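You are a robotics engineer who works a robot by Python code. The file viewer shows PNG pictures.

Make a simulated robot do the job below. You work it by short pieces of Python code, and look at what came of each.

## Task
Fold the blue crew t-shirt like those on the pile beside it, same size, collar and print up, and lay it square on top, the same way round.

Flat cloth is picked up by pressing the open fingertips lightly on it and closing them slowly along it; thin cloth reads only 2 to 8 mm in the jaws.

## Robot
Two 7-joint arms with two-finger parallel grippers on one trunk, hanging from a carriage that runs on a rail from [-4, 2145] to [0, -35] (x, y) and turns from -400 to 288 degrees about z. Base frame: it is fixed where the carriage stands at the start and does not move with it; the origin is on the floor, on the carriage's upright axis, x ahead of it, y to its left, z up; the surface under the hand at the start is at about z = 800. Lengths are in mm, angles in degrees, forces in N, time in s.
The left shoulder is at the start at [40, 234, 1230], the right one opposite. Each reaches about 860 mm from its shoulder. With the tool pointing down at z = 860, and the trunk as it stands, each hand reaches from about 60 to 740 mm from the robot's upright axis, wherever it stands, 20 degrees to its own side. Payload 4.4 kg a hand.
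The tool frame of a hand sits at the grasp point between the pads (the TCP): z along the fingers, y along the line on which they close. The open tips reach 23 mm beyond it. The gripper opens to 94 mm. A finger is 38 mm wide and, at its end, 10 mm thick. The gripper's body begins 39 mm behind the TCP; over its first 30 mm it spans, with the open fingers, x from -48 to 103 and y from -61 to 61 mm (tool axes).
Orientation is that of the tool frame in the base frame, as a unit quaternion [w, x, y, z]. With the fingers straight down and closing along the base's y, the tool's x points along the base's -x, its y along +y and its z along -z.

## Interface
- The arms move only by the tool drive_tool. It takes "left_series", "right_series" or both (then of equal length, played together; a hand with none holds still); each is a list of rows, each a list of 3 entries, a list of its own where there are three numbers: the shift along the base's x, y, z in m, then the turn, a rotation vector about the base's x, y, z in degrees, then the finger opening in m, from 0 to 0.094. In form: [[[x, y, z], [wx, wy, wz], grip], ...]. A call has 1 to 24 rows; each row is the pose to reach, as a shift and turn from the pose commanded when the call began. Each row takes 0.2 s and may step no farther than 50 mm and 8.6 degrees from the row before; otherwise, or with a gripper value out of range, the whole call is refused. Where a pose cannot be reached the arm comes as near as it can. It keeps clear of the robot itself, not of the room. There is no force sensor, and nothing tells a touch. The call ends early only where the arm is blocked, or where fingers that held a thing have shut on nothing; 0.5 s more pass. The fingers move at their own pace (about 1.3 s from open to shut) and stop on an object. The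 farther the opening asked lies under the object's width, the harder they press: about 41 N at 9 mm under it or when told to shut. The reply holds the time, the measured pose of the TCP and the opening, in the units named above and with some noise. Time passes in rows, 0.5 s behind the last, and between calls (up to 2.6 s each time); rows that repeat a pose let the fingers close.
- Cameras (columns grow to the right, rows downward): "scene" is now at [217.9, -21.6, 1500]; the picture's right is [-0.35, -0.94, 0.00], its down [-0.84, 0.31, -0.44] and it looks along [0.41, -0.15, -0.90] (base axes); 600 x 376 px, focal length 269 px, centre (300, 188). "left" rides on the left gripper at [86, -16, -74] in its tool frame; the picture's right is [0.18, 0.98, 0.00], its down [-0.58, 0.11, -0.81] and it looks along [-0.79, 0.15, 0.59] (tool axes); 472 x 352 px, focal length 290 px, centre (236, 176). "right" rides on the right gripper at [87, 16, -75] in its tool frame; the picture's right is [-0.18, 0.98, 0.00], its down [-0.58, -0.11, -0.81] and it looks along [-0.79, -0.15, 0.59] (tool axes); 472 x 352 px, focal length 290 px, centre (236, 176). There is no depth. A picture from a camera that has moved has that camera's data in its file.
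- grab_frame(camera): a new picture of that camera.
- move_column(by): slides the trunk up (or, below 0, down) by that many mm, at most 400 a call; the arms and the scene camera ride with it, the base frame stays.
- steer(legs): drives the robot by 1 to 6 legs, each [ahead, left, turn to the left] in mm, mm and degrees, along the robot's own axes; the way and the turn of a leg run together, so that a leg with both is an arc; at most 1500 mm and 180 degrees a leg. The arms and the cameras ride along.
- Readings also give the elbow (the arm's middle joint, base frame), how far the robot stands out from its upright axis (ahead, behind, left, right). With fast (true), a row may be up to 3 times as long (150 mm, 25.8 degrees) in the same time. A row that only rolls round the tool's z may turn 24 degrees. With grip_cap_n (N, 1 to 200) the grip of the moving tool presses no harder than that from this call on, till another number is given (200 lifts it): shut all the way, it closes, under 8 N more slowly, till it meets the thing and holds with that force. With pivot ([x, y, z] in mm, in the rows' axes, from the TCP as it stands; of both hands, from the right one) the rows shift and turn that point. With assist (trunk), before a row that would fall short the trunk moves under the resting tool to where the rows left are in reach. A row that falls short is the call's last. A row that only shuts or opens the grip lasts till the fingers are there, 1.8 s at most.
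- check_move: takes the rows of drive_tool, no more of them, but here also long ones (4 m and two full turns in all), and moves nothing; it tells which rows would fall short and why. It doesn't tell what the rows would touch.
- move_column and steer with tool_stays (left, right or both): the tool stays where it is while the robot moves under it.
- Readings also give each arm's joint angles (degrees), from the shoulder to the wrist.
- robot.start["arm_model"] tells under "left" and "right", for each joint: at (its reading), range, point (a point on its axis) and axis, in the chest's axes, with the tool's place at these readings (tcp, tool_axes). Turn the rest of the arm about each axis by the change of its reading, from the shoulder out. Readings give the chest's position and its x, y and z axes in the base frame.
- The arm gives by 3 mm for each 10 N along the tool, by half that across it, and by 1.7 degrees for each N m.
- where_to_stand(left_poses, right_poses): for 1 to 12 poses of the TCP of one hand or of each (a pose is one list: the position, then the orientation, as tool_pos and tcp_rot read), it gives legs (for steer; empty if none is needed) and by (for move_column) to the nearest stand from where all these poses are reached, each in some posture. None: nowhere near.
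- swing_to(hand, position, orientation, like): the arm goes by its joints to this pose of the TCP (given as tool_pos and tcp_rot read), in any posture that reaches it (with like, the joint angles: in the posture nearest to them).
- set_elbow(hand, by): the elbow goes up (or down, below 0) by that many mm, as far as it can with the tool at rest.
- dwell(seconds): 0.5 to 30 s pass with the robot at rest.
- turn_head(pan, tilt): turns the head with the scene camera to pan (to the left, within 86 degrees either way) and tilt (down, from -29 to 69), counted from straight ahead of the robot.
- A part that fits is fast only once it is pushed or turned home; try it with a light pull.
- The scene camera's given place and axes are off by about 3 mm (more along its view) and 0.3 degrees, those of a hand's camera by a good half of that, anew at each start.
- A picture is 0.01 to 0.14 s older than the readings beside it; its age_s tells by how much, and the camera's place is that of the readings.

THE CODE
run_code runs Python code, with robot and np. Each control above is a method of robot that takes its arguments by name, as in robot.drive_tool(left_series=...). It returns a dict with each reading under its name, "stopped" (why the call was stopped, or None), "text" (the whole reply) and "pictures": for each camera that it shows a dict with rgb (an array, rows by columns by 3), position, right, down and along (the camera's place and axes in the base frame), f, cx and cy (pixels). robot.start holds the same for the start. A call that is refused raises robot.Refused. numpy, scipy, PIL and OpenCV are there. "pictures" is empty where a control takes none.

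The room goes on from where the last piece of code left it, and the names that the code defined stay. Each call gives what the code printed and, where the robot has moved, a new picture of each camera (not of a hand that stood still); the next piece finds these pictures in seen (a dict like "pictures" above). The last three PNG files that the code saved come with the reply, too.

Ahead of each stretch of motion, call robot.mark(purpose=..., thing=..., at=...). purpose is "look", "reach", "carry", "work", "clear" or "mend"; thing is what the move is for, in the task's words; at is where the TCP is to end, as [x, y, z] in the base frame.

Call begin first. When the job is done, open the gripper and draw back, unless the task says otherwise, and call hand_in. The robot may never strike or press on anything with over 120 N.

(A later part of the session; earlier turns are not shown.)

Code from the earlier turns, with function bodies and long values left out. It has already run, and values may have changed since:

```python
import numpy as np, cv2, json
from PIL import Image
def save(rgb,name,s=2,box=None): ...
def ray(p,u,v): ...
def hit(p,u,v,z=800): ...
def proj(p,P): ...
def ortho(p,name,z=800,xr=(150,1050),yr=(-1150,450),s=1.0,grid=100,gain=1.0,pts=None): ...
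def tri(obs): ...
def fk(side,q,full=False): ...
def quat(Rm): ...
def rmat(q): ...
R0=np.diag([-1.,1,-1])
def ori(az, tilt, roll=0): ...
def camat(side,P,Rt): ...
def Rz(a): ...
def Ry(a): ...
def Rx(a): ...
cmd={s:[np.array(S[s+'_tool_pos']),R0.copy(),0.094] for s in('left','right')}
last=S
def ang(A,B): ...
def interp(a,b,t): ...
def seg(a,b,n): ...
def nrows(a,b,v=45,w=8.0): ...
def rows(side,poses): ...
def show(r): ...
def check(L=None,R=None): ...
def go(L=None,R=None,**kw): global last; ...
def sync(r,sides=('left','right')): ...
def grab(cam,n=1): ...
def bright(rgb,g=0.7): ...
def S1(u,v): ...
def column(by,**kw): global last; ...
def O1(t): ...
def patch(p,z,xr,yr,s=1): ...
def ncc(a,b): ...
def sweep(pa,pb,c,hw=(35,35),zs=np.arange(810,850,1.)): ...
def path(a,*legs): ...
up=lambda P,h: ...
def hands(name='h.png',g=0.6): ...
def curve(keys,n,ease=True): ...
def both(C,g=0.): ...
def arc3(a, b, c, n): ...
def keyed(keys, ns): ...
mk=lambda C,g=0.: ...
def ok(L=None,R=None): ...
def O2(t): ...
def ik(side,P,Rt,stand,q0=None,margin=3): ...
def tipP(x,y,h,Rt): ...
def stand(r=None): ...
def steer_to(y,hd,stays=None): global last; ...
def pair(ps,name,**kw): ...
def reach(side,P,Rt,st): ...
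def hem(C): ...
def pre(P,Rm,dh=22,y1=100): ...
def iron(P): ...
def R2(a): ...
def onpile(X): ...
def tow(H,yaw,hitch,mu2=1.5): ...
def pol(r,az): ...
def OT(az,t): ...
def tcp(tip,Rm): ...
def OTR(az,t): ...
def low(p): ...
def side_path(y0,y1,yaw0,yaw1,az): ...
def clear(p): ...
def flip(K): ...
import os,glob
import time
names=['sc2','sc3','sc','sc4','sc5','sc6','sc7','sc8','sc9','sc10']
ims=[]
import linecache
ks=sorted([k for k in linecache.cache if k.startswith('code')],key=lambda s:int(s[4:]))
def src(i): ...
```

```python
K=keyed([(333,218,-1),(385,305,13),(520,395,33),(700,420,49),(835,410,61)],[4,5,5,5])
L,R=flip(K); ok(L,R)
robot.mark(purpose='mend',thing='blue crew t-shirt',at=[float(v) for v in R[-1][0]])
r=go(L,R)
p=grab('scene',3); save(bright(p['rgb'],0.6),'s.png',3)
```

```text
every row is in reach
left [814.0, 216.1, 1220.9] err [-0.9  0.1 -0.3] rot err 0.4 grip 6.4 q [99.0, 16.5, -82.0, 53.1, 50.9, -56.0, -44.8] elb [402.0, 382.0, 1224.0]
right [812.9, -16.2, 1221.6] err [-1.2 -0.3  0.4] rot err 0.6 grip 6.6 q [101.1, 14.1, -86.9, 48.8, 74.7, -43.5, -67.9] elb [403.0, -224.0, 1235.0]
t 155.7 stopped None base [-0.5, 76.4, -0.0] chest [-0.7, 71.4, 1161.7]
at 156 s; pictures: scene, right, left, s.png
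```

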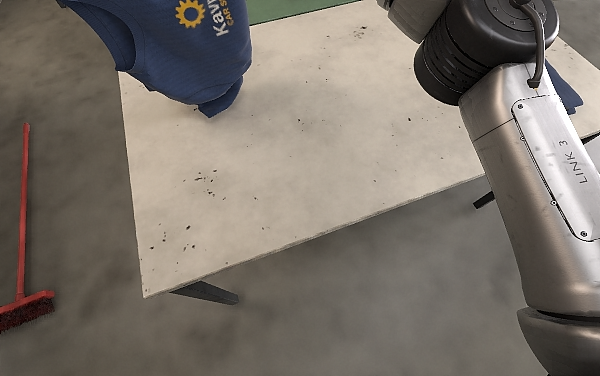

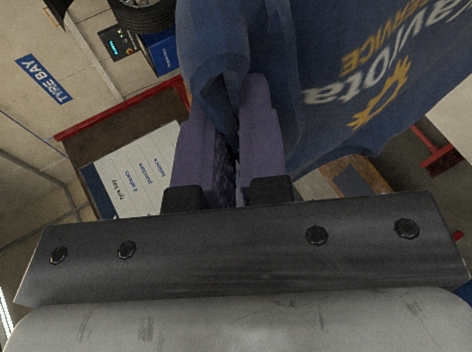

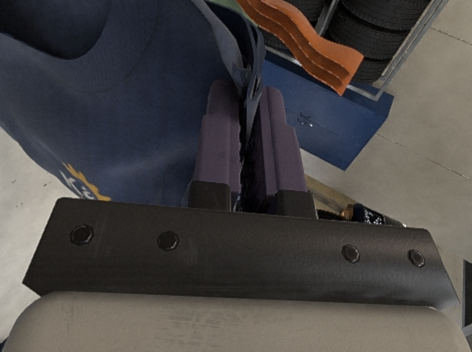

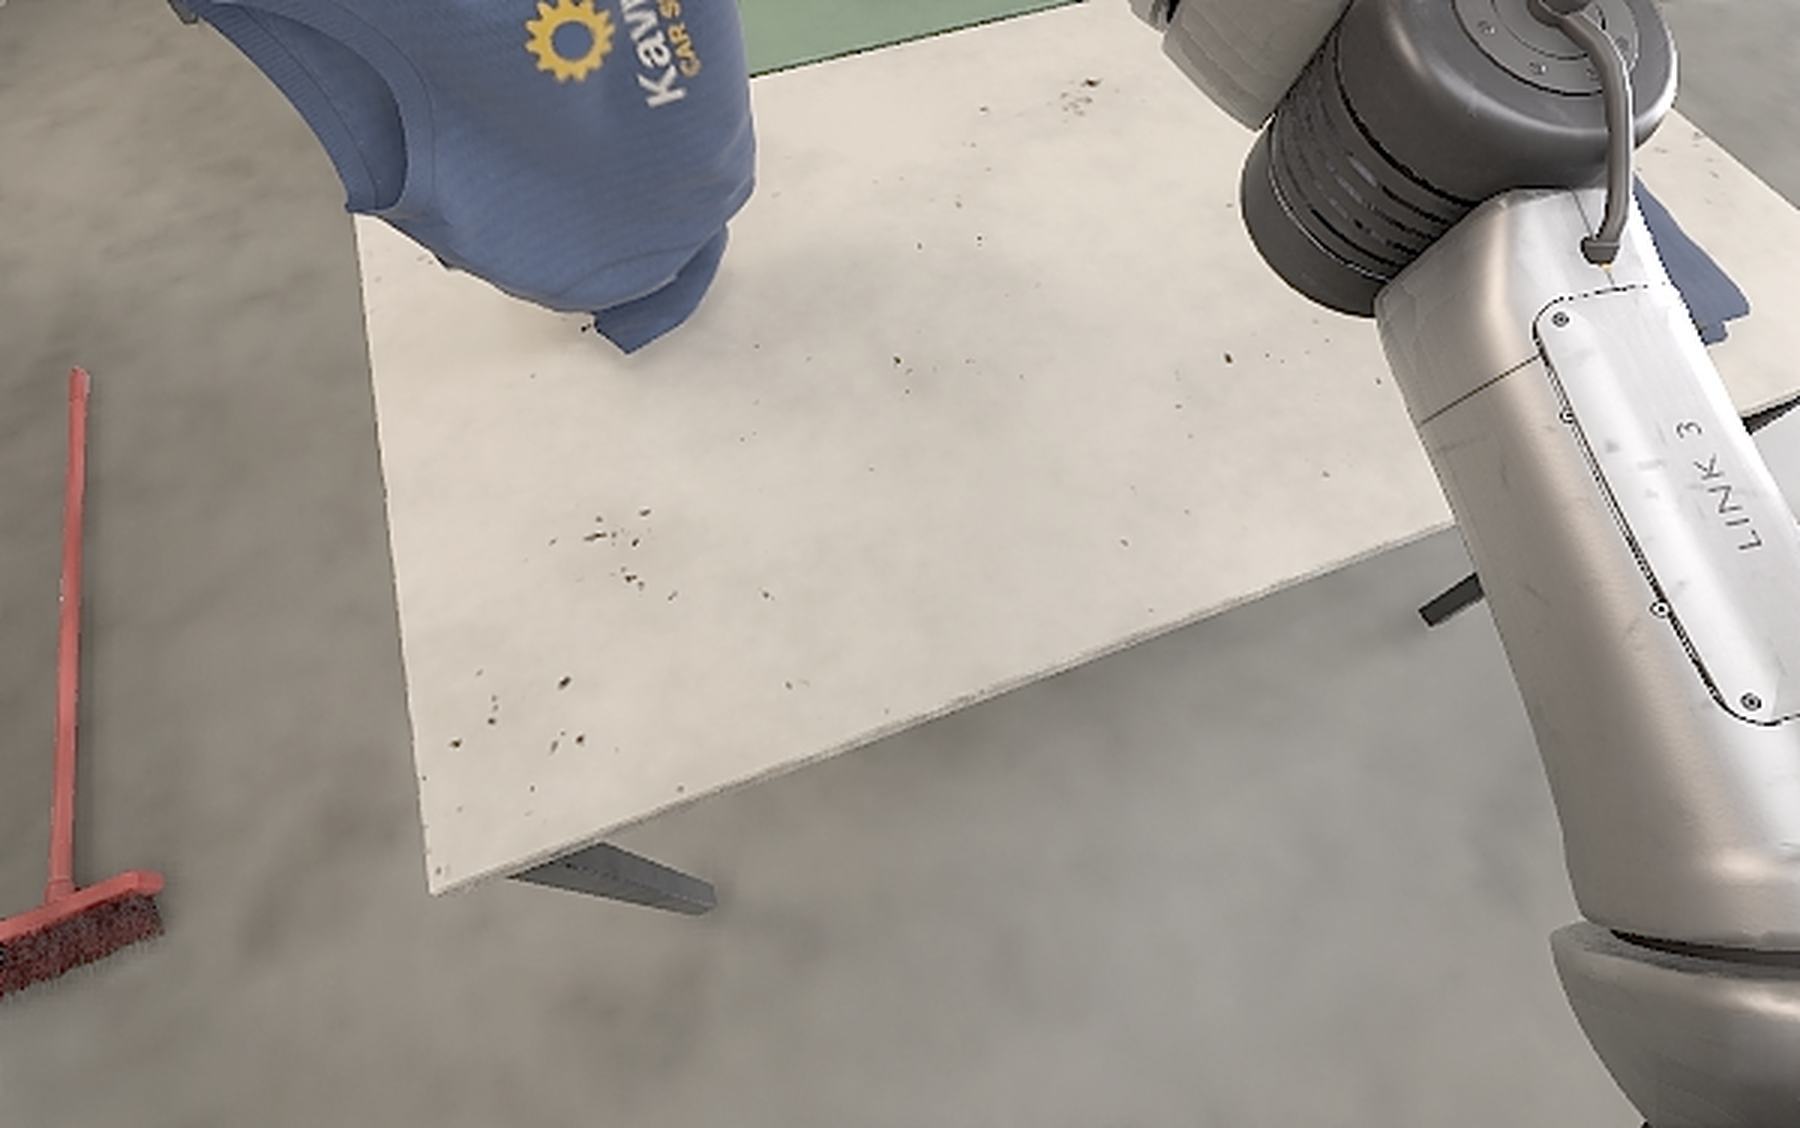

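```python
for nm,uv in [('tip',(628,352)),('tipL',(595,322)),('r',(695,312))]:
    print(nm,np.round(hit(p,uv[0]/3,uv[1]/3,802)))
def hitx(p,u,v,x):
    d=ray(p,u,v); o=np.array(p['position']); return o+d*(x-o[0])/d[0]
for nm,uv in [('collar tip',(348,207)),('shoulder',(575,312)),('fold bottom',(752,190)),('arm pit',(725,225)),('gear',(570,40)),('hem corner?',(447,268))]:
    print(nm,[np.round(hitx(p,uv[0]/3,uv[1]/3,x)) for x in(810,845)])
save(bright(p['rgb'],0.5),'s.png',8,box=(110,0,270,130))
for k in [(870,460,72),(885,480,80),(895,480,84),(900,470,86)]:
    L,R=flip([k]); print(k,[round(reach(s,P[0][0],P[0][1],(71.5,0,zc)),1) for zc in(1161,1260) for s,P in(('left',L),('right',R))])
```

```text
tip [818. 114. 802.]
tipL [868. 137. 802.]
r [846.  39. 802.]
collar tip [array([ 810.,  252., 1022.]), array([845., 264., 998.])]
shoulder [array([810., 142., 876.]), array([845., 147., 843.])]
fold bottom [array([810., -37., 954.]), array([845., -43., 926.])]
arm pit [array([810.,  -8., 926.]), array([845., -12., 896.])]
gear [array([ 810.,   64., 1100.]), array([ 845.,   64., 1080.])]
hem corner? [array([810., 217., 953.]), array([845., 227., 925.])]
(870, 460, 72) [np.float64(0.0), np.float64(0.0), np.float64(0.0), np.float64(0.0)]
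(885, 480, 80) [np.float64(0.0), np.float64(0.0), np.float64(0.0), np.float64(0.0)]
(895, 480, 84) [np.float64(0.0), np.float64(0.0), np.float64(0.0), np.float64(0.0)]
(900, 470, 86) [np.float64(0.0), np.float64(0.0), np.float64(0.0), np.float64(0.0)]
at 156 s; pictures: s.png
```

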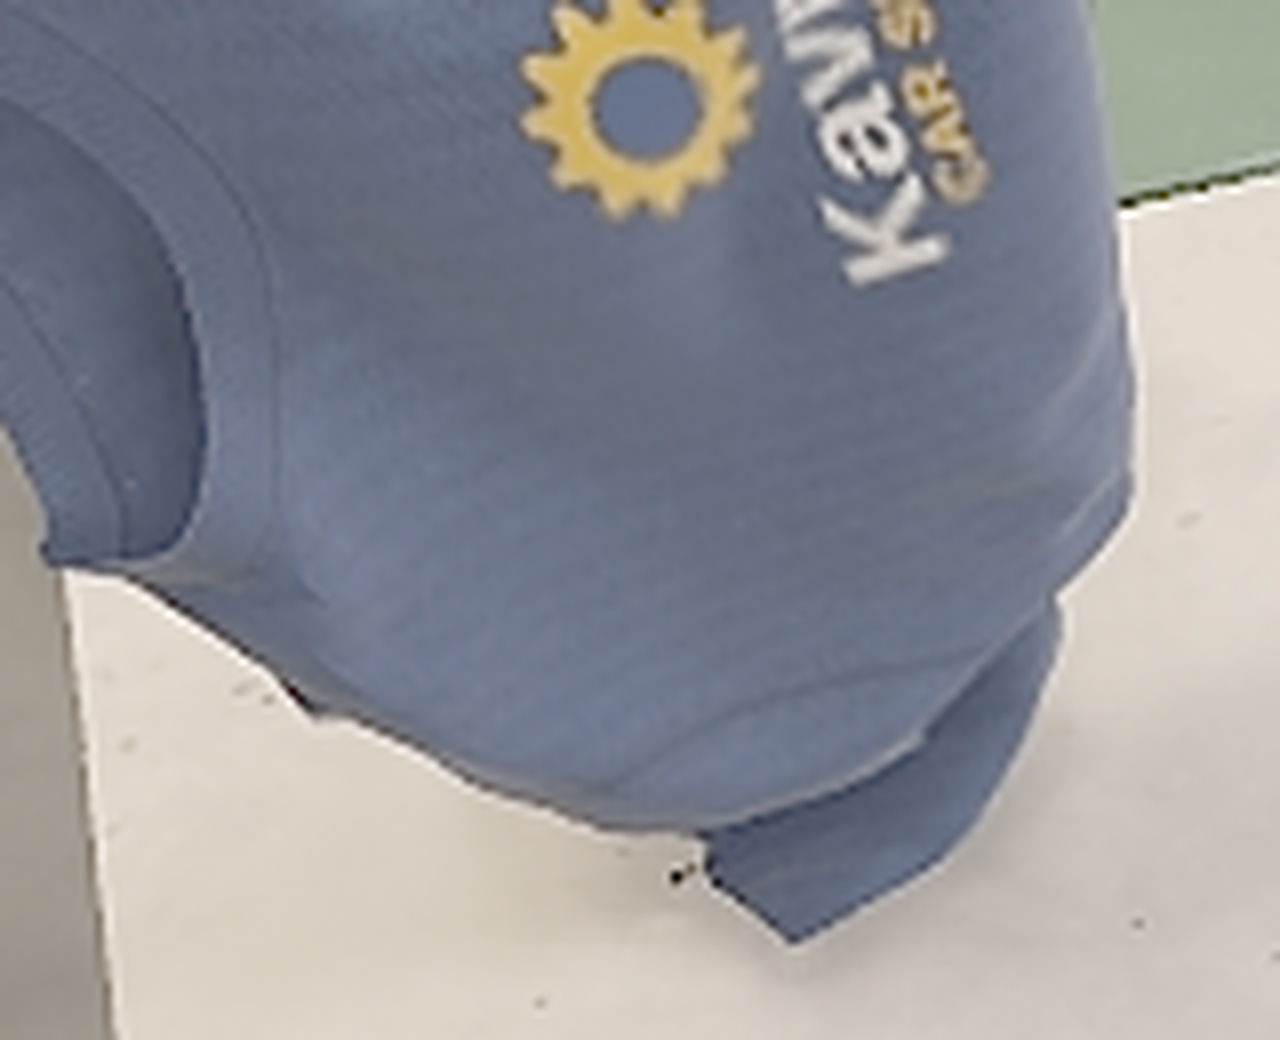

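```python
K=keyed([(835,410,61),(868,470,73),(895,508,83),(880,470,81),(790,398,65),(690,305,50),(560,178,39),(448,58,48),(415,14,60)],[2,2,2,3,4,5,4,2])
L,R=flip(K); print(max(np.linalg.norm(a[0]-b[0]) for a,b in zip([cmd['left']]+L,L)),max(ang(a[1],b[1]) for a,b in zip([cmd['left']]+L,L)))
ok(L,R)
robot.mark(purpose='mend',thing='blue crew t-shirt',at=[float(v) for v in R[-1][0]])
r=go(L,R)
p=grab('scene',3); save(bright(p['rgb'],0.6),'s.png',3); ortho(p,'o.png',z=806,xr=(300,980),yr=(-200,380),s=1.7,grid=50,gain=1.4);
```

```text
44.81835117807699 6.950797872340411
right hand would fall short: row 4 (row 4: the arm is stretched; short by 7.0 mm and 1.0 degrees; another posture of the arm reaches the last pose; with assist the robot looks for a place from which the rows are in reach)
Traceback (most recent call last):
  File "code78", line 3, in <module>
    ok(L,R)
    ~~^^^^^
  File "code30", line 4, in ok
    r=check(L,R); assert 'every row is in reach' in r['text']
                         ^^^^^^^^^^^^^^^^^^^^^^^^^^^^^^^^^^^^
AssertionError
at 158 s; pictures: scene
```

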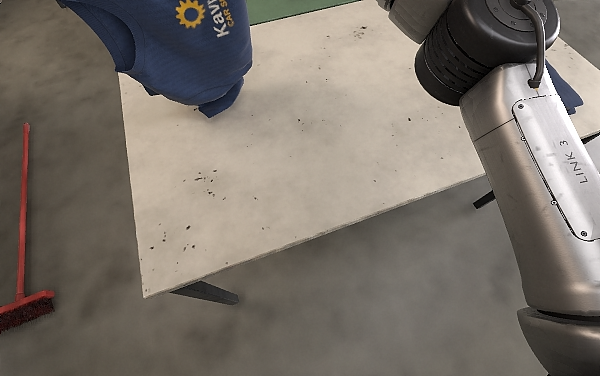

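```python
K=keyed([(835,410,61),(860,470,73),(880,508,83),(868,468,81),(785,396,65),(686,304,50),(557,178,39),(445,58,48),(412,14,60)],[2,2,2,3,4,5,4,2])
L,R=flip(K)
ok(L,R)
robot.mark(purpose='mend',thing='blue crew t-shirt',at=[float(v) for v in R[-1][0]])
r=go(L,R)
p=grab('scene',3); save(bright(p['rgb'],0.6),'s.png',3); ortho(p,'o.png',z=806,xr=(300,980),yr=(-200,380),s=1.7,grid=50,gain=1.4);
```

```text
every row is in reach
left [391.1, 215.8, 825.5] err [-1.  -0.2  0. ] rot err 0.4 grip 6.2 q [58.5, 40.8, -111.4, 132.2, -15.1, -93.8, 15.5] elb [292.0, 528.0, 995.0]
right [389.8, -15.9, 826.2] err [-1.5 -0.1  0.7] rot err 0.1 grip 6.6 q [60.2, 38.8, -112.3, 130.9, -17.2, -77.0, 6.9] elb [303.0, -375.0, 998.0]
t 163.3 stopped None base [-0.6, 76.4, -0.0] chest [-0.6, 71.2, 1162.3]
at 163 s; pictures: scene, right, left, s.png, o.png
```

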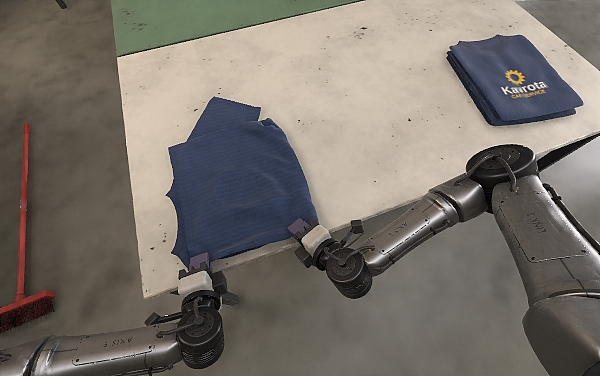

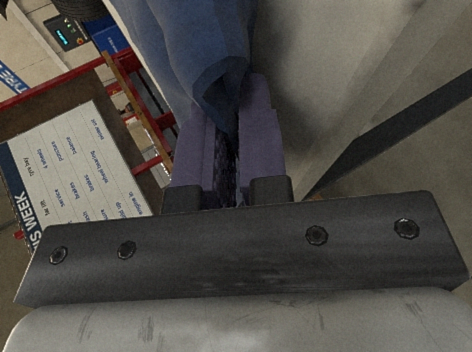

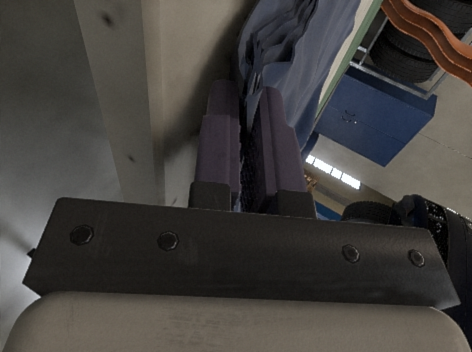

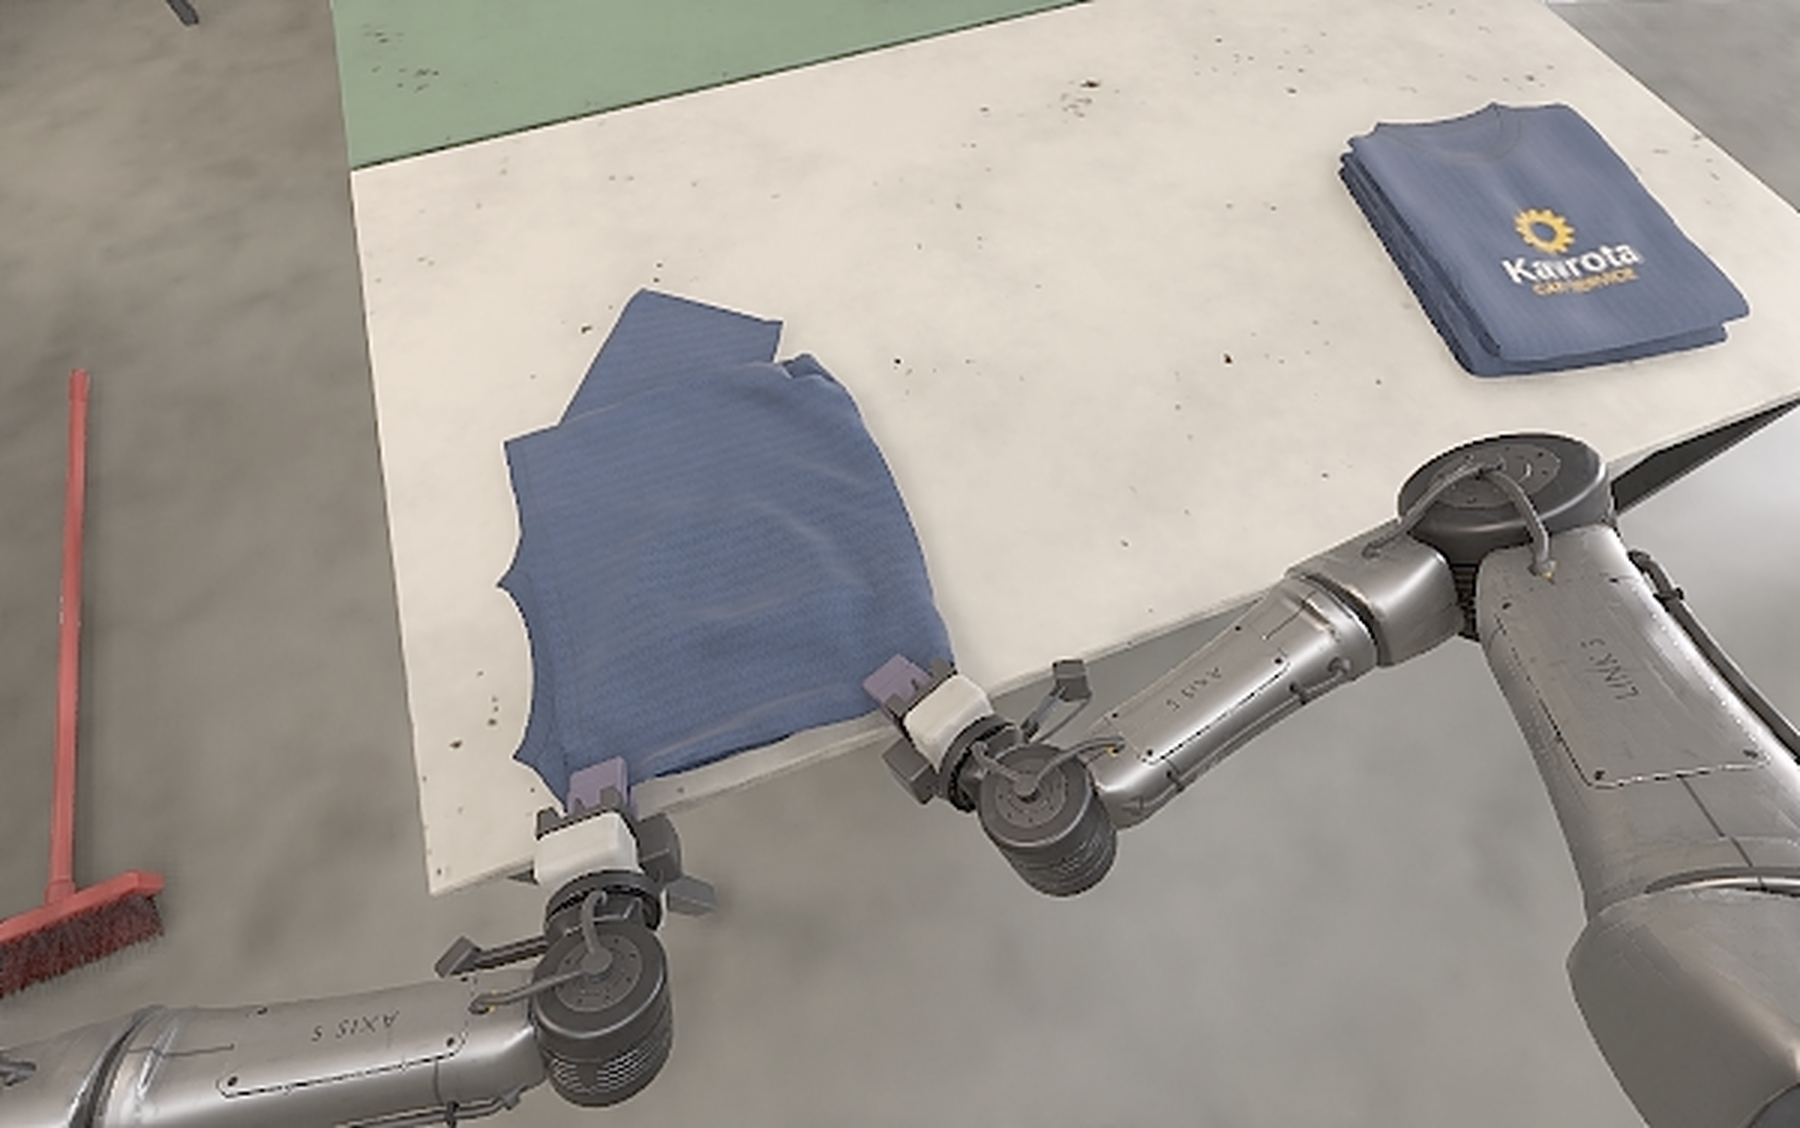

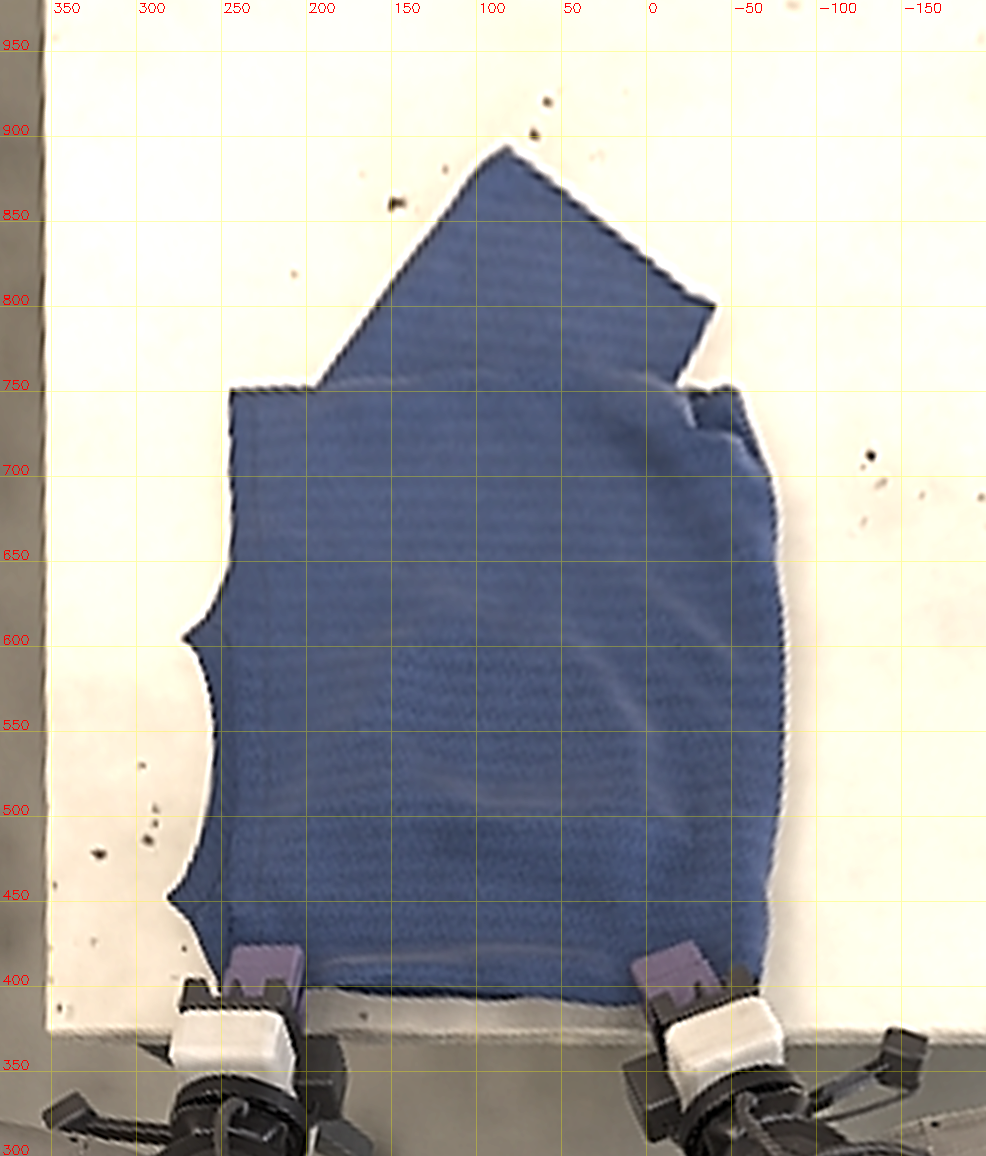

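```python
sc11=p
qL0=[60,30,-70,60,60,-70,0]; qR0=[60,0,-70,90,60,-70,0]
def best(side,P,Rt,st,margin=6):
    out=[]
    for q0 in ([70,40,-70,90,70,-80,0],[60,10,-60,70,50,-70,60],[90,10,-90,70,90,-70,-60]):
        out.append(ik(side,P,Rt,st,q0,margin))
    return min(out,key=lambda t:t[0])
for zc in(1051,1100):
  for y,hd in[(300,-25),(350,-35),(420,-45),(480,-50)]:
    eL,qL=best('left',[738,230,824],O2(0),(y,hd,zc)); eR,qR=best('right',[455,230,830],O2(4),(y,hd,zc))
    print('start',zc,y,hd,round(eL,1),np.round(qL),round(eR,1),np.round(qR))
  for y,hd in[(-35,-45),(-35,-52),(-35,-60)]:
    for t,tx in((0,0),(25,0),(25,20),(0,20)):
        RL=Ry(-tx)@O2(t)
        eL,qL=best('left',tipP(755,-385,15,RL),RL,(y,hd,zc)); eR,qR=best('right',tipP(455,-385,15,O2(t)),O2(t),(y,hd,zc))
        print('end',zc,y,hd,t,tx,round(eL,1),np.round(qL),round(eR,1),np.round(qR))
```

```text
start 1051 300 -25 0.0 [ 76.  23. -68.  50.  70. -94.  49.] 0.0 [ 89.  -0. -98.  90.  91. -78.  64.]
start 1051 350 -35 0.0 [ 70.  31. -57.  58.  64. -98.  55.] 0.0 [ 73.  -6. -79.  83.  74. -97.  51.]
start 1051 420 -45 0.0 [ 67.  37. -53.  60.  63. -99.  59.] 0.0 [ 87. -10. -96.  75.  92. -81.  39.]
start 1051 480 -50 0.0 [ 69.  36. -52.  54.  62. -99.  60.] 0.0 [ 88. -11. -98.  68.  95. -80.  29.]
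end 1051 -35 -45 0 0 30.7 [ 84.   8. -63.  10.  63. -82.  46.] 0.0 [ 77.   1. -78.  68.  74. -96.  20.]
end 1051 -35 -45 25 0 70.6 [ 84.   4. -75.  10.  57. -90.  49.] 0.0 [ 85.   4. -92.  59. 112. -81.   7.]
end 1051 -35 -45 25 20 42.6 [ 83.   1. -73.  10.  41. -86.  58.] 0.0 [ 85.   4. -92.  59. 112. -81.   7.]
end 1051 -35 -45 0 20 0.0 [ 80.  10. -62.  22.  46. -79.  56.] 0.0 [ 77.   1. -78.  68.  74. -96.  20.]
end 1051 -35 -52 0 0 10.5 [ 83.  15. -53.  10.  54. -87.  45.] 0.0 [ 77. -10. -76.  59.  70. -97.  14.]
end 1051 -35 -52 25 0 50.1 [ 84.  12. -76.  10.  59. -94.  48.] 0.0 [ 83.  -8. -90.  47. 109. -86.   1.]
end 1051 -35 -52 25 20 21.9 [ 82.   9. -72.  10.  41. -90.  57.] 0.0 [ 83.  -8. -90.  47. 109. -86.   1.]
end 1051 -35 -52 0 20 0.0 [ 74.  26. -60.  45.  46. -87.  65.] 0.0 [ 77. -10. -76.  59.  70. -97.  14.]
end 1051 -35 -60 0 0 0.0 [ 75.  34. -52.  34.  59. -96.  55.] 13.5 [ 84. -17. -90.  54.  84. -85.  11.]
end 1051 -35 -60 25 0 27.6 [ 84.  21. -76.  10.  60. -99.  47.] 15.2 [ 83. -17. -90.  41. 109. -84.  -3.]
end 1051 -35 -60 25 20 0.0 [ 81.  20. -69.  17.  40. -97.  59.] 15.2 [ 83. -17. -90.  41. 109. -84.  -3.]
end 1051 -35 -60 0 20 0.0 [ 69.  41. -56.  59.  47. -91.  70.] 13.5 [ 84. -17. -90.  54.  84. -85.  11.]
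start 1100 300 -25 0.0 [ 69.  20. -58.  46.  59. -93.  45.] 0.0 [ 64.  -1. -77.  88.  65. -98.  58.]
start 1100 350 -35 0.0 [ 66.  30. -56.  55.  61. -94.  53.] 0.0 [ 82.  -6. -98.  81.  86. -78.  52.]
start 1100 420 -45 0.0 [ 64.  36. -54.  57.  62. -94.  58.] 0.0 [ 68. -11. -80.  72.  68. -94.  35.]
start 1100 480 -50 0.0 [ 65.  35. -53.  51.  61. -93.  59.] 0.0 [ 69. -12. -78.  65.  68. -94.  24.]
end 1100 -35 -45 0 0 34.5 [ 80.   8. -60.  10.  59. -77.  46.] 0.0 [ 73.   0. -78.  66.  69. -93.  19.]
end 1100 -35 -45 25 0 74.5 [ 81.   4. -75.  10.  57. -86.  50.] 0.0 [ 80.   3. -93.  56. 109. -79.   5.]
end 1100 -35 -45 25 20 47.5 [ 79.   1. -73.  10.  41. -81.  60.] 0.0 [ 80.   3. -93.  56. 109. -79.   5.]
end 1100 -35 -45 0 20 1.8 [ 79.   5. -66.  10.  49. -70.  53.] 0.0 [ 73.   0. -78.  66.  69. -93.  19.]
end 1100 -35 -52 0 0 14.2 [ 79.  15. -49.  10.  51. -82.  45.] 0.0 [ 73. -10. -79.  56.  69. -92.  13.]
end 1100 -35 -52 25 0 54.1 [ 80.  12. -74.  10.  58. -90.  49.] 0.0 [ 79.  -9. -90.  43. 106. -83.  -2.]
end 1100 -35 -52 25 20 26.8 [ 79.   9. -72.  10.  41. -86.  59.] 0.0 [ 79.  -9. -90.  43. 106. -83.  -2.]
end 1100 -35 -52 0 20 0.0 [ 71.  25. -60.  41.  45. -82.  65.] 0.0 [ 73. -10. -79.  56.  69. -92.  13.]
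end 1100 -35 -60 0 0 0.0 [ 72.  32. -52.  30.  58. -90.  53.] 15.8 [ 79. -17. -90.  53.  79. -83.  10.]
end 1100 -35 -60 25 0 31.9 [ 79.  20. -71.  10.  56. -94.  48.] 18.8 [ 78. -17. -90.  40. 105. -81.  -5.]
end 1100 -35 -60 25 20 4.2 [ 78.  17. -67.  10.  39. -90.  59.] 18.8 [ 78. -17. -90.  40. 105. -81.  -5.]
end 1100 -35 -60 0 20 0.0 [ 64.  39. -53.  56.  44. -87.  70.] 15.8 [ 79. -17. -90.  53.  79. -83.  10.]
at 163 s; pictures: none, as the robot has not moved
```

```python
zc=1070
for y,hd in[(295,-45),(330,-45),(360,-46),(250,-36),(300,-40),(200,-30)]:
    eL,qL=best('left',[738,230,824],O2(0),(y,hd,zc),4); eR,qR=best('right',[455,230,830],O2(4),(y,hd,zc),4)
    print('start',y,hd,round(eL,1),np.round(qL),round(eR,1),np.round(qR))
    for P,s in(([738,140,1030],'left'),([455,140,1030],'right')):
        Q=Rz(-52-hd)@(np.array(P)-[0,y,0])+[0,-35,0]
        Rt=(Ry(-15) if s=='left' else np.eye(3))@O2(-10)
        e,q=best(s,P,Rt,(y,hd,zc),4)
        print('    ',s,np.round(Q),round(e,1),np.round(q))
```

```text
start 295 -45 0.0 [ 57.  55. -51.  77.  70. -96.  60.] 17.3 [ 77. -19. -90.  76.  79. -84.  50.]
     left [ 714. -279. 1030.] 0.0 [  77.   47.  -47.   79.   63. -105.   64.]
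     right [ 433. -244. 1030.] 0.0 [113. -18. -96.  71. 107. -92.  41.]
start 330 -45 0.0 [ 59.  50. -51.  73.  68. -97.  60.] 0.0 [ 79. -19. -92.  72.  83. -86.  46.]
     left [ 709. -314. 1030.] 0.0 [  79.   42.  -49.   74.   60. -104.   64.]
     right [ 428. -279. 1030.] 0.0 [112. -14. -96.  72. 106. -92.  39.]
start 360 -46 0.0 [ 61.  48. -52.  70.  66. -98.  61.] 0.0 [ 69. -18. -79.  72.  69. -97.  40.]
     left [ 711. -331. 1030.] 0.0 [  80.   40.  -50.   71.   59. -104.   64.]
     right [ 430. -301. 1030.] 0.0 [111. -12. -96.  71. 104. -93.  35.]
start 250 -36 0.0 [ 61.  46. -53.  72.  67. -98.  54.] 0.0 [ 83. -19. -96.  75.  87. -81.  58.]
     left [ 679. -344. 1030.] 0.0 [  79.   39.  -50.   75.   62. -104.   59.]
     right [ 407. -266. 1030.] 0.0 [  96.  -14.  -77.   77.   87. -111.   54.]
start 300 -40 0.0 [ 61.  46. -53.  71.  66. -98.  57.] 0.0 [ 69. -17. -81.  75.  69. -96.  49.]
     left [ 689. -345. 1030.] 0.0 [  80.   39.  -50.   73.   61. -104.   62.]
     right [ 412. -286. 1030.] 0.0 [  96.  -12.  -76.   76.   85. -111.   47.]
start 200 -30 0.0 [ 63.  43. -54.  69.  66. -98.  49.] 0.0 [ 80. -19. -92.  75.  82. -85.  64.]
     left [ 662. -367. 1030.] 0.0 [  80.   37.  -50.   74.   63. -103.   56.]
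     right [ 399. -261. 1030.] 0.0 [  97.  -13.  -77.   78.   89. -111.   61.]
at 163 s; pictures: none, as the robot has not moved
```

```python
OL=OT(0,60); OR_=OTR(20,60)
def pz(x,y,h,Rm,g): return [tcp((x,y,800+h),Rm),Rm,g]
L=[pz(412,216,21,OL,0.0),pz(412,216,21,OL,0.02),pz(392,216,22,OL,0.02),pz(368,216,28,OL,0.02)]
R=[pz(410,-9,21,OR_,0.0),pz(410,-9,21,OR_,0.02),pz(391,-14,22,OR_,0.02),pz(368,-20,28,OR_,0.02)]
OLf=Rz(180)@R0
Lm=[np.array([520,370,1020.]),Rz(46)@OLf,0.036]; Rm_=[np.array([410,90,1020.]),Rz(46)@R0,0.045]
L+=arc3(L[-1],[335,225,990],Lm,11); R+=arc3(R[-1],[335,-20,990],Rm_,11)
print(max(np.linalg.norm(a[0]-b[0]) for a,b in zip([cmd['left']]+L,L)),max(ang(a[1],b[1]) for a,b in zip([cmd['right']]+R,R)))
ok(L,R)
robot.mark(purpose='mend',thing='blue crew t-shirt',at=[455,245,900])
go(L,R)
steer_to(360,-46)
column(-85); sync(last)
last=robot.turn_head(pan=30,tilt=62)
p=grab('scene',3); a,b=hands(); ortho(p,'o.png',z=808,xr=(330,930),yr=(-130,380),s=2,grid=50,gain=1.4);
```

```text
41.26264267896014 7.771059154890534
left hand would fall short: row 6, 7, 8, 9, 10, 11, 12, 13, 14 (row 6: joint 4 at its end (1 is at the shoulder); short by 25.0 mm and 7.0 degrees; another posture of the arm reaches the last pose; with assist the robot looks for a place from which the rows are in reach)
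right hand would fall short: row 6, 7, 8, 9, 10 (row 6: joint 4 at its end (1 is at the shoulder); short by 10.0 mm and 3.0 degrees; another posture of the arm reaches the last pose; with assist the robot looks for a place from which the rows are in reach)
Traceback (most recent call last):
  File "code82", line 9, in <module>
    ok(L,R)
    ~~^^^^^
  File "code30", line 4, in ok
    r=check(L,R); assert 'every row is in reach' in r['text']
                         ^^^^^^^^^^^^^^^^^^^^^^^^^^^^^^^^^^^^
AssertionError
at 164 s; pictures: scene
```

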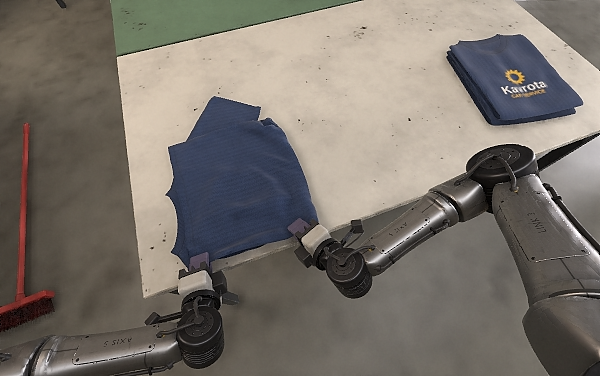

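```python
L=[pz(412,216,21,OL,0.0),pz(412,216,21,OL,0.02),pz(392,216,22,OL,0.02),pz(370,216,26,OT(0,56),0.02)]
R=[pz(410,-9,21,OR_,0.0),pz(410,-9,21,OR_,0.02),pz(391,-14,22,OR_,0.02),pz(370,-19,26,OTR(20,56),0.02)]
KL=keyed([(370,216,26,56,0),(376,222,62,40,0),(410,250,100,20,-10),(470,320,125,6,-28),(520,370,135,0,-44)],[2,3,3,3])
KR=keyed([(370,-19,26,56,0),(376,-17,62,40,0),(398,0,100,20,-12),(410,50,125,6,-38),(412,100,135,0,-60)],[2,3,3,3])
for x,y,h,t,w in KL: L.append(pz(x,y,h,Rz(w)@OT(0,t),0.036))
for x,y,h,t,w in KR: R.append(pz(x,y,h,Rz(w)@OTR(20,t),0.045))
def steps(side,P): 
    Q=[cmd[side]]+P; return round(max(np.linalg.norm(a[0]-b[0]) for a,b in zip(Q,P)),1),round(max(ang(a[1],b[1]) for a,b in zip(Q,P)),1)
print(steps('left',L),steps('right',R))
check(L,R)
```

```text
(np.float64(36.5), np.float64(8.3)) (np.float64(22.3), np.float64(10.7))
every row is in reach
at 164 s; pictures: scene
```

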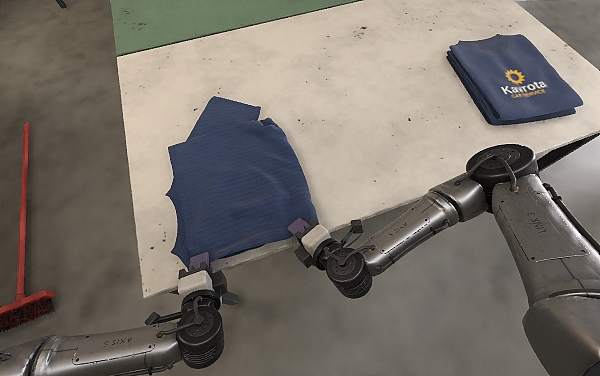

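```python
L=L[:4]; R=R[:4]
KL=keyed([(370,216,26,56,0),(376,222,62,41,0),(410,250,115,21,-8),(470,320,165,6,-28),(520,380,185,0,-44)],[2,3,4,4])
KR=keyed([(370,-19,26,56,0),(376,-17,62,41,0),(398,0,115,21,-10),(410,55,165,6,-36),(412,120,185,0,-62)],[2,3,4,4])
for x,y,h,t,w in KL: L.append(pz(x,y,h,Rz(w)@OT(0,t),0.036))
for x,y,h,t,w in KR: R.append(pz(x,y,h,Rz(w)@OTR(20,t),0.045))
print(steps('left',L),steps('right',R))
ok(L,R)
robot.mark(purpose='mend',thing='blue crew t-shirt',at=[455,245,900])
go(L,R)
steer_to(360,-46)
column(-85); sync(last)
last=robot.turn_head(pan=30,tilt=62)
p=grab('scene',3); a,b=hands(); ortho(p,'o.png',z=808,xr=(330,930),yr=(-130,380),s=2,grid=50,gain=1.4);
```

```text
(np.float64(29.0), np.float64(7.7)) (np.float64(23.7), np.float64(8.0))
every row is in reach
left [519.9, 380.1, 1007.7] err [-0.1  0.1 -0.3] rot err 0.4 grip 36.3 q [89.3, 55.8, -87.8, 103.0, 90.0, -91.8, -87.1] elb [276.0, 598.0, 1160.0]
right [410.6, 120.1, 1008.3] err [-1.4  0.1  0.3] rot err 0.2 grip 45.4 q [84.9, 11.0, -83.2, 107.3, 87.0, -97.1, 47.8] elb [412.0, -204.0, 1132.0]
t 172.8 stopped None base [-0.5, 76.4, -0.0] chest [-0.4, 71.3, 1161.5]
left [582.8, 200.8, 1007.6] err [-0.2  0.1 -0.4] rot err 0.3 grip 36.3 q [89.3, 55.8, -87.8, 103.1, 90.0, -91.7, -87.0] elb [570.0, 527.0, 1160.0]
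right [320.2, 97.6, 1008.2] err [-1.   0.5  0.2] rot err 0.1 grip 45.4 q [84.9, 11.1, -83.2, 107.3, 87.0, -97.1, 47.7] elb [88.0, -129.0, 1132.0]
t 175.8 stopped None base [-2.5, 357.6, -46.0] chest [-1.0, 359.1, 1161.5]
stand [-1.0000e+00  3.5910e+02 -4.5900e+01  1.1615e+03]
left [583.9, 200.3, 923.6] err [ 1.1 -0.5  1. ] rot err 0.1 grip 36.3 q [88.6, 55.7, -87.0, 103.0, 89.6, -91.9, -87.0] elb [570.0, 527.0, 1075.0]
right [321.1, 97.5, 924.3] err [ 0.9 -0.1  1.1] rot err 0.1 grip 45.4 q [84.6, 11.1, -83.1, 107.2, 86.7, -97.2, 47.7] elb [88.0, -129.0, 1048.0]
t 177.3 stopped None base [-2.5, 357.8, -46.0] chest [-0.4, 359.0, 1078.7]
at 179 s; pictures: scene, right, left, h.png, o.png
```

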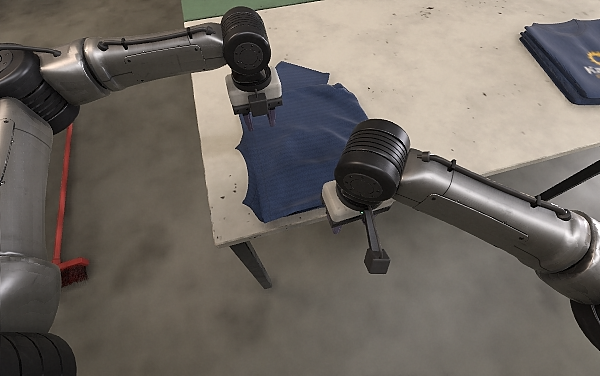

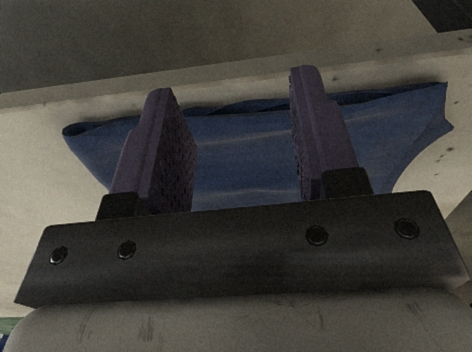

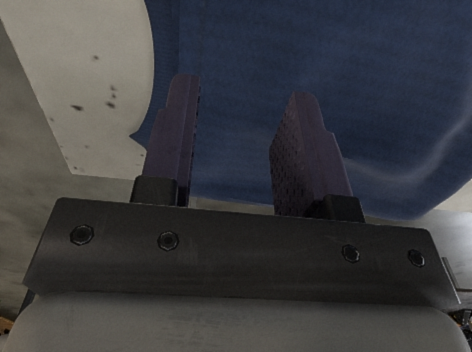

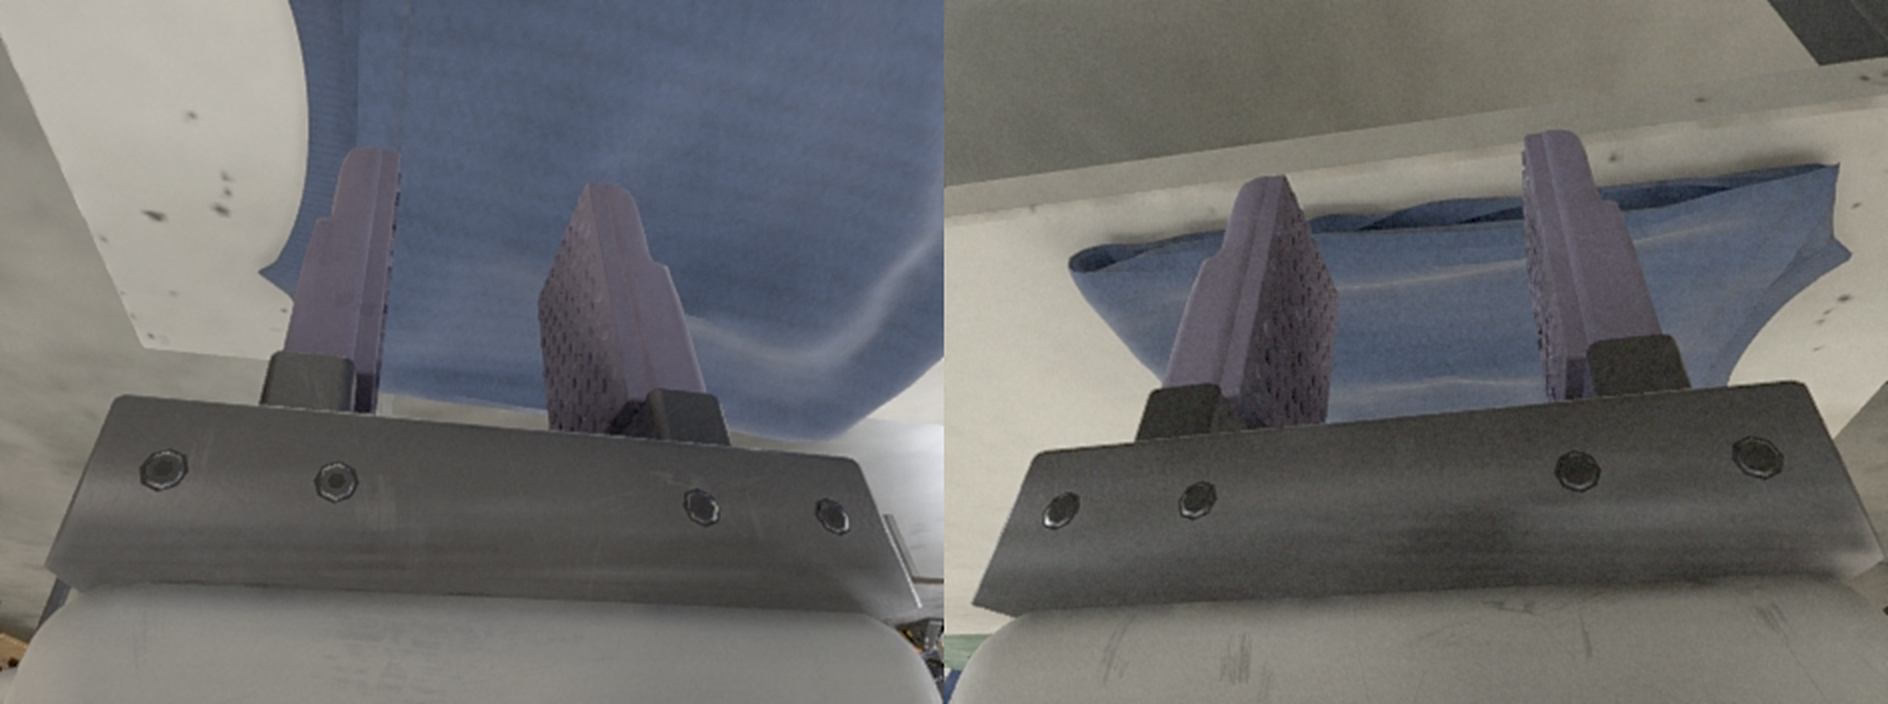

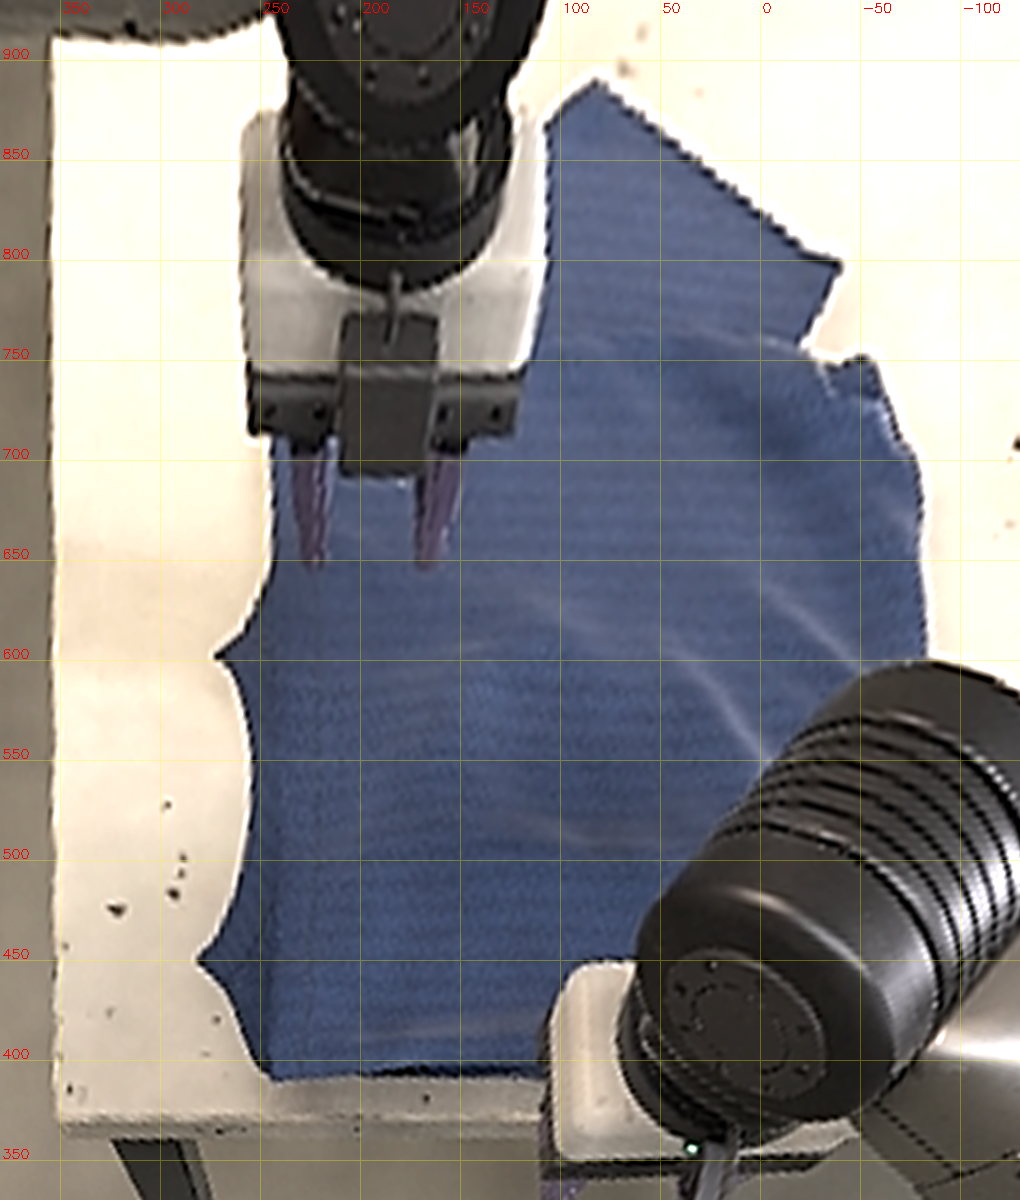

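```python
b=grab('right',10); a=grab('left',6)
save(bright(b['rgb'],0.45),'r.png',4,box=(40,50,472,200))
save(bright(b['rgb'],0.45),'r2.png',9,box=(320,60,472,170))
ims=[ortho(q,None,z=808,xr=(370,620),yr=(170,310),s=4) for q in(a,b,p)]
pair([a,b,p],'o.png',z=808,xr=(370,620),yr=(170,310),s=4,grid=20,gain=2.0)
```

```text
at 179 s; pictures: r.png, r2.png, o.png
```

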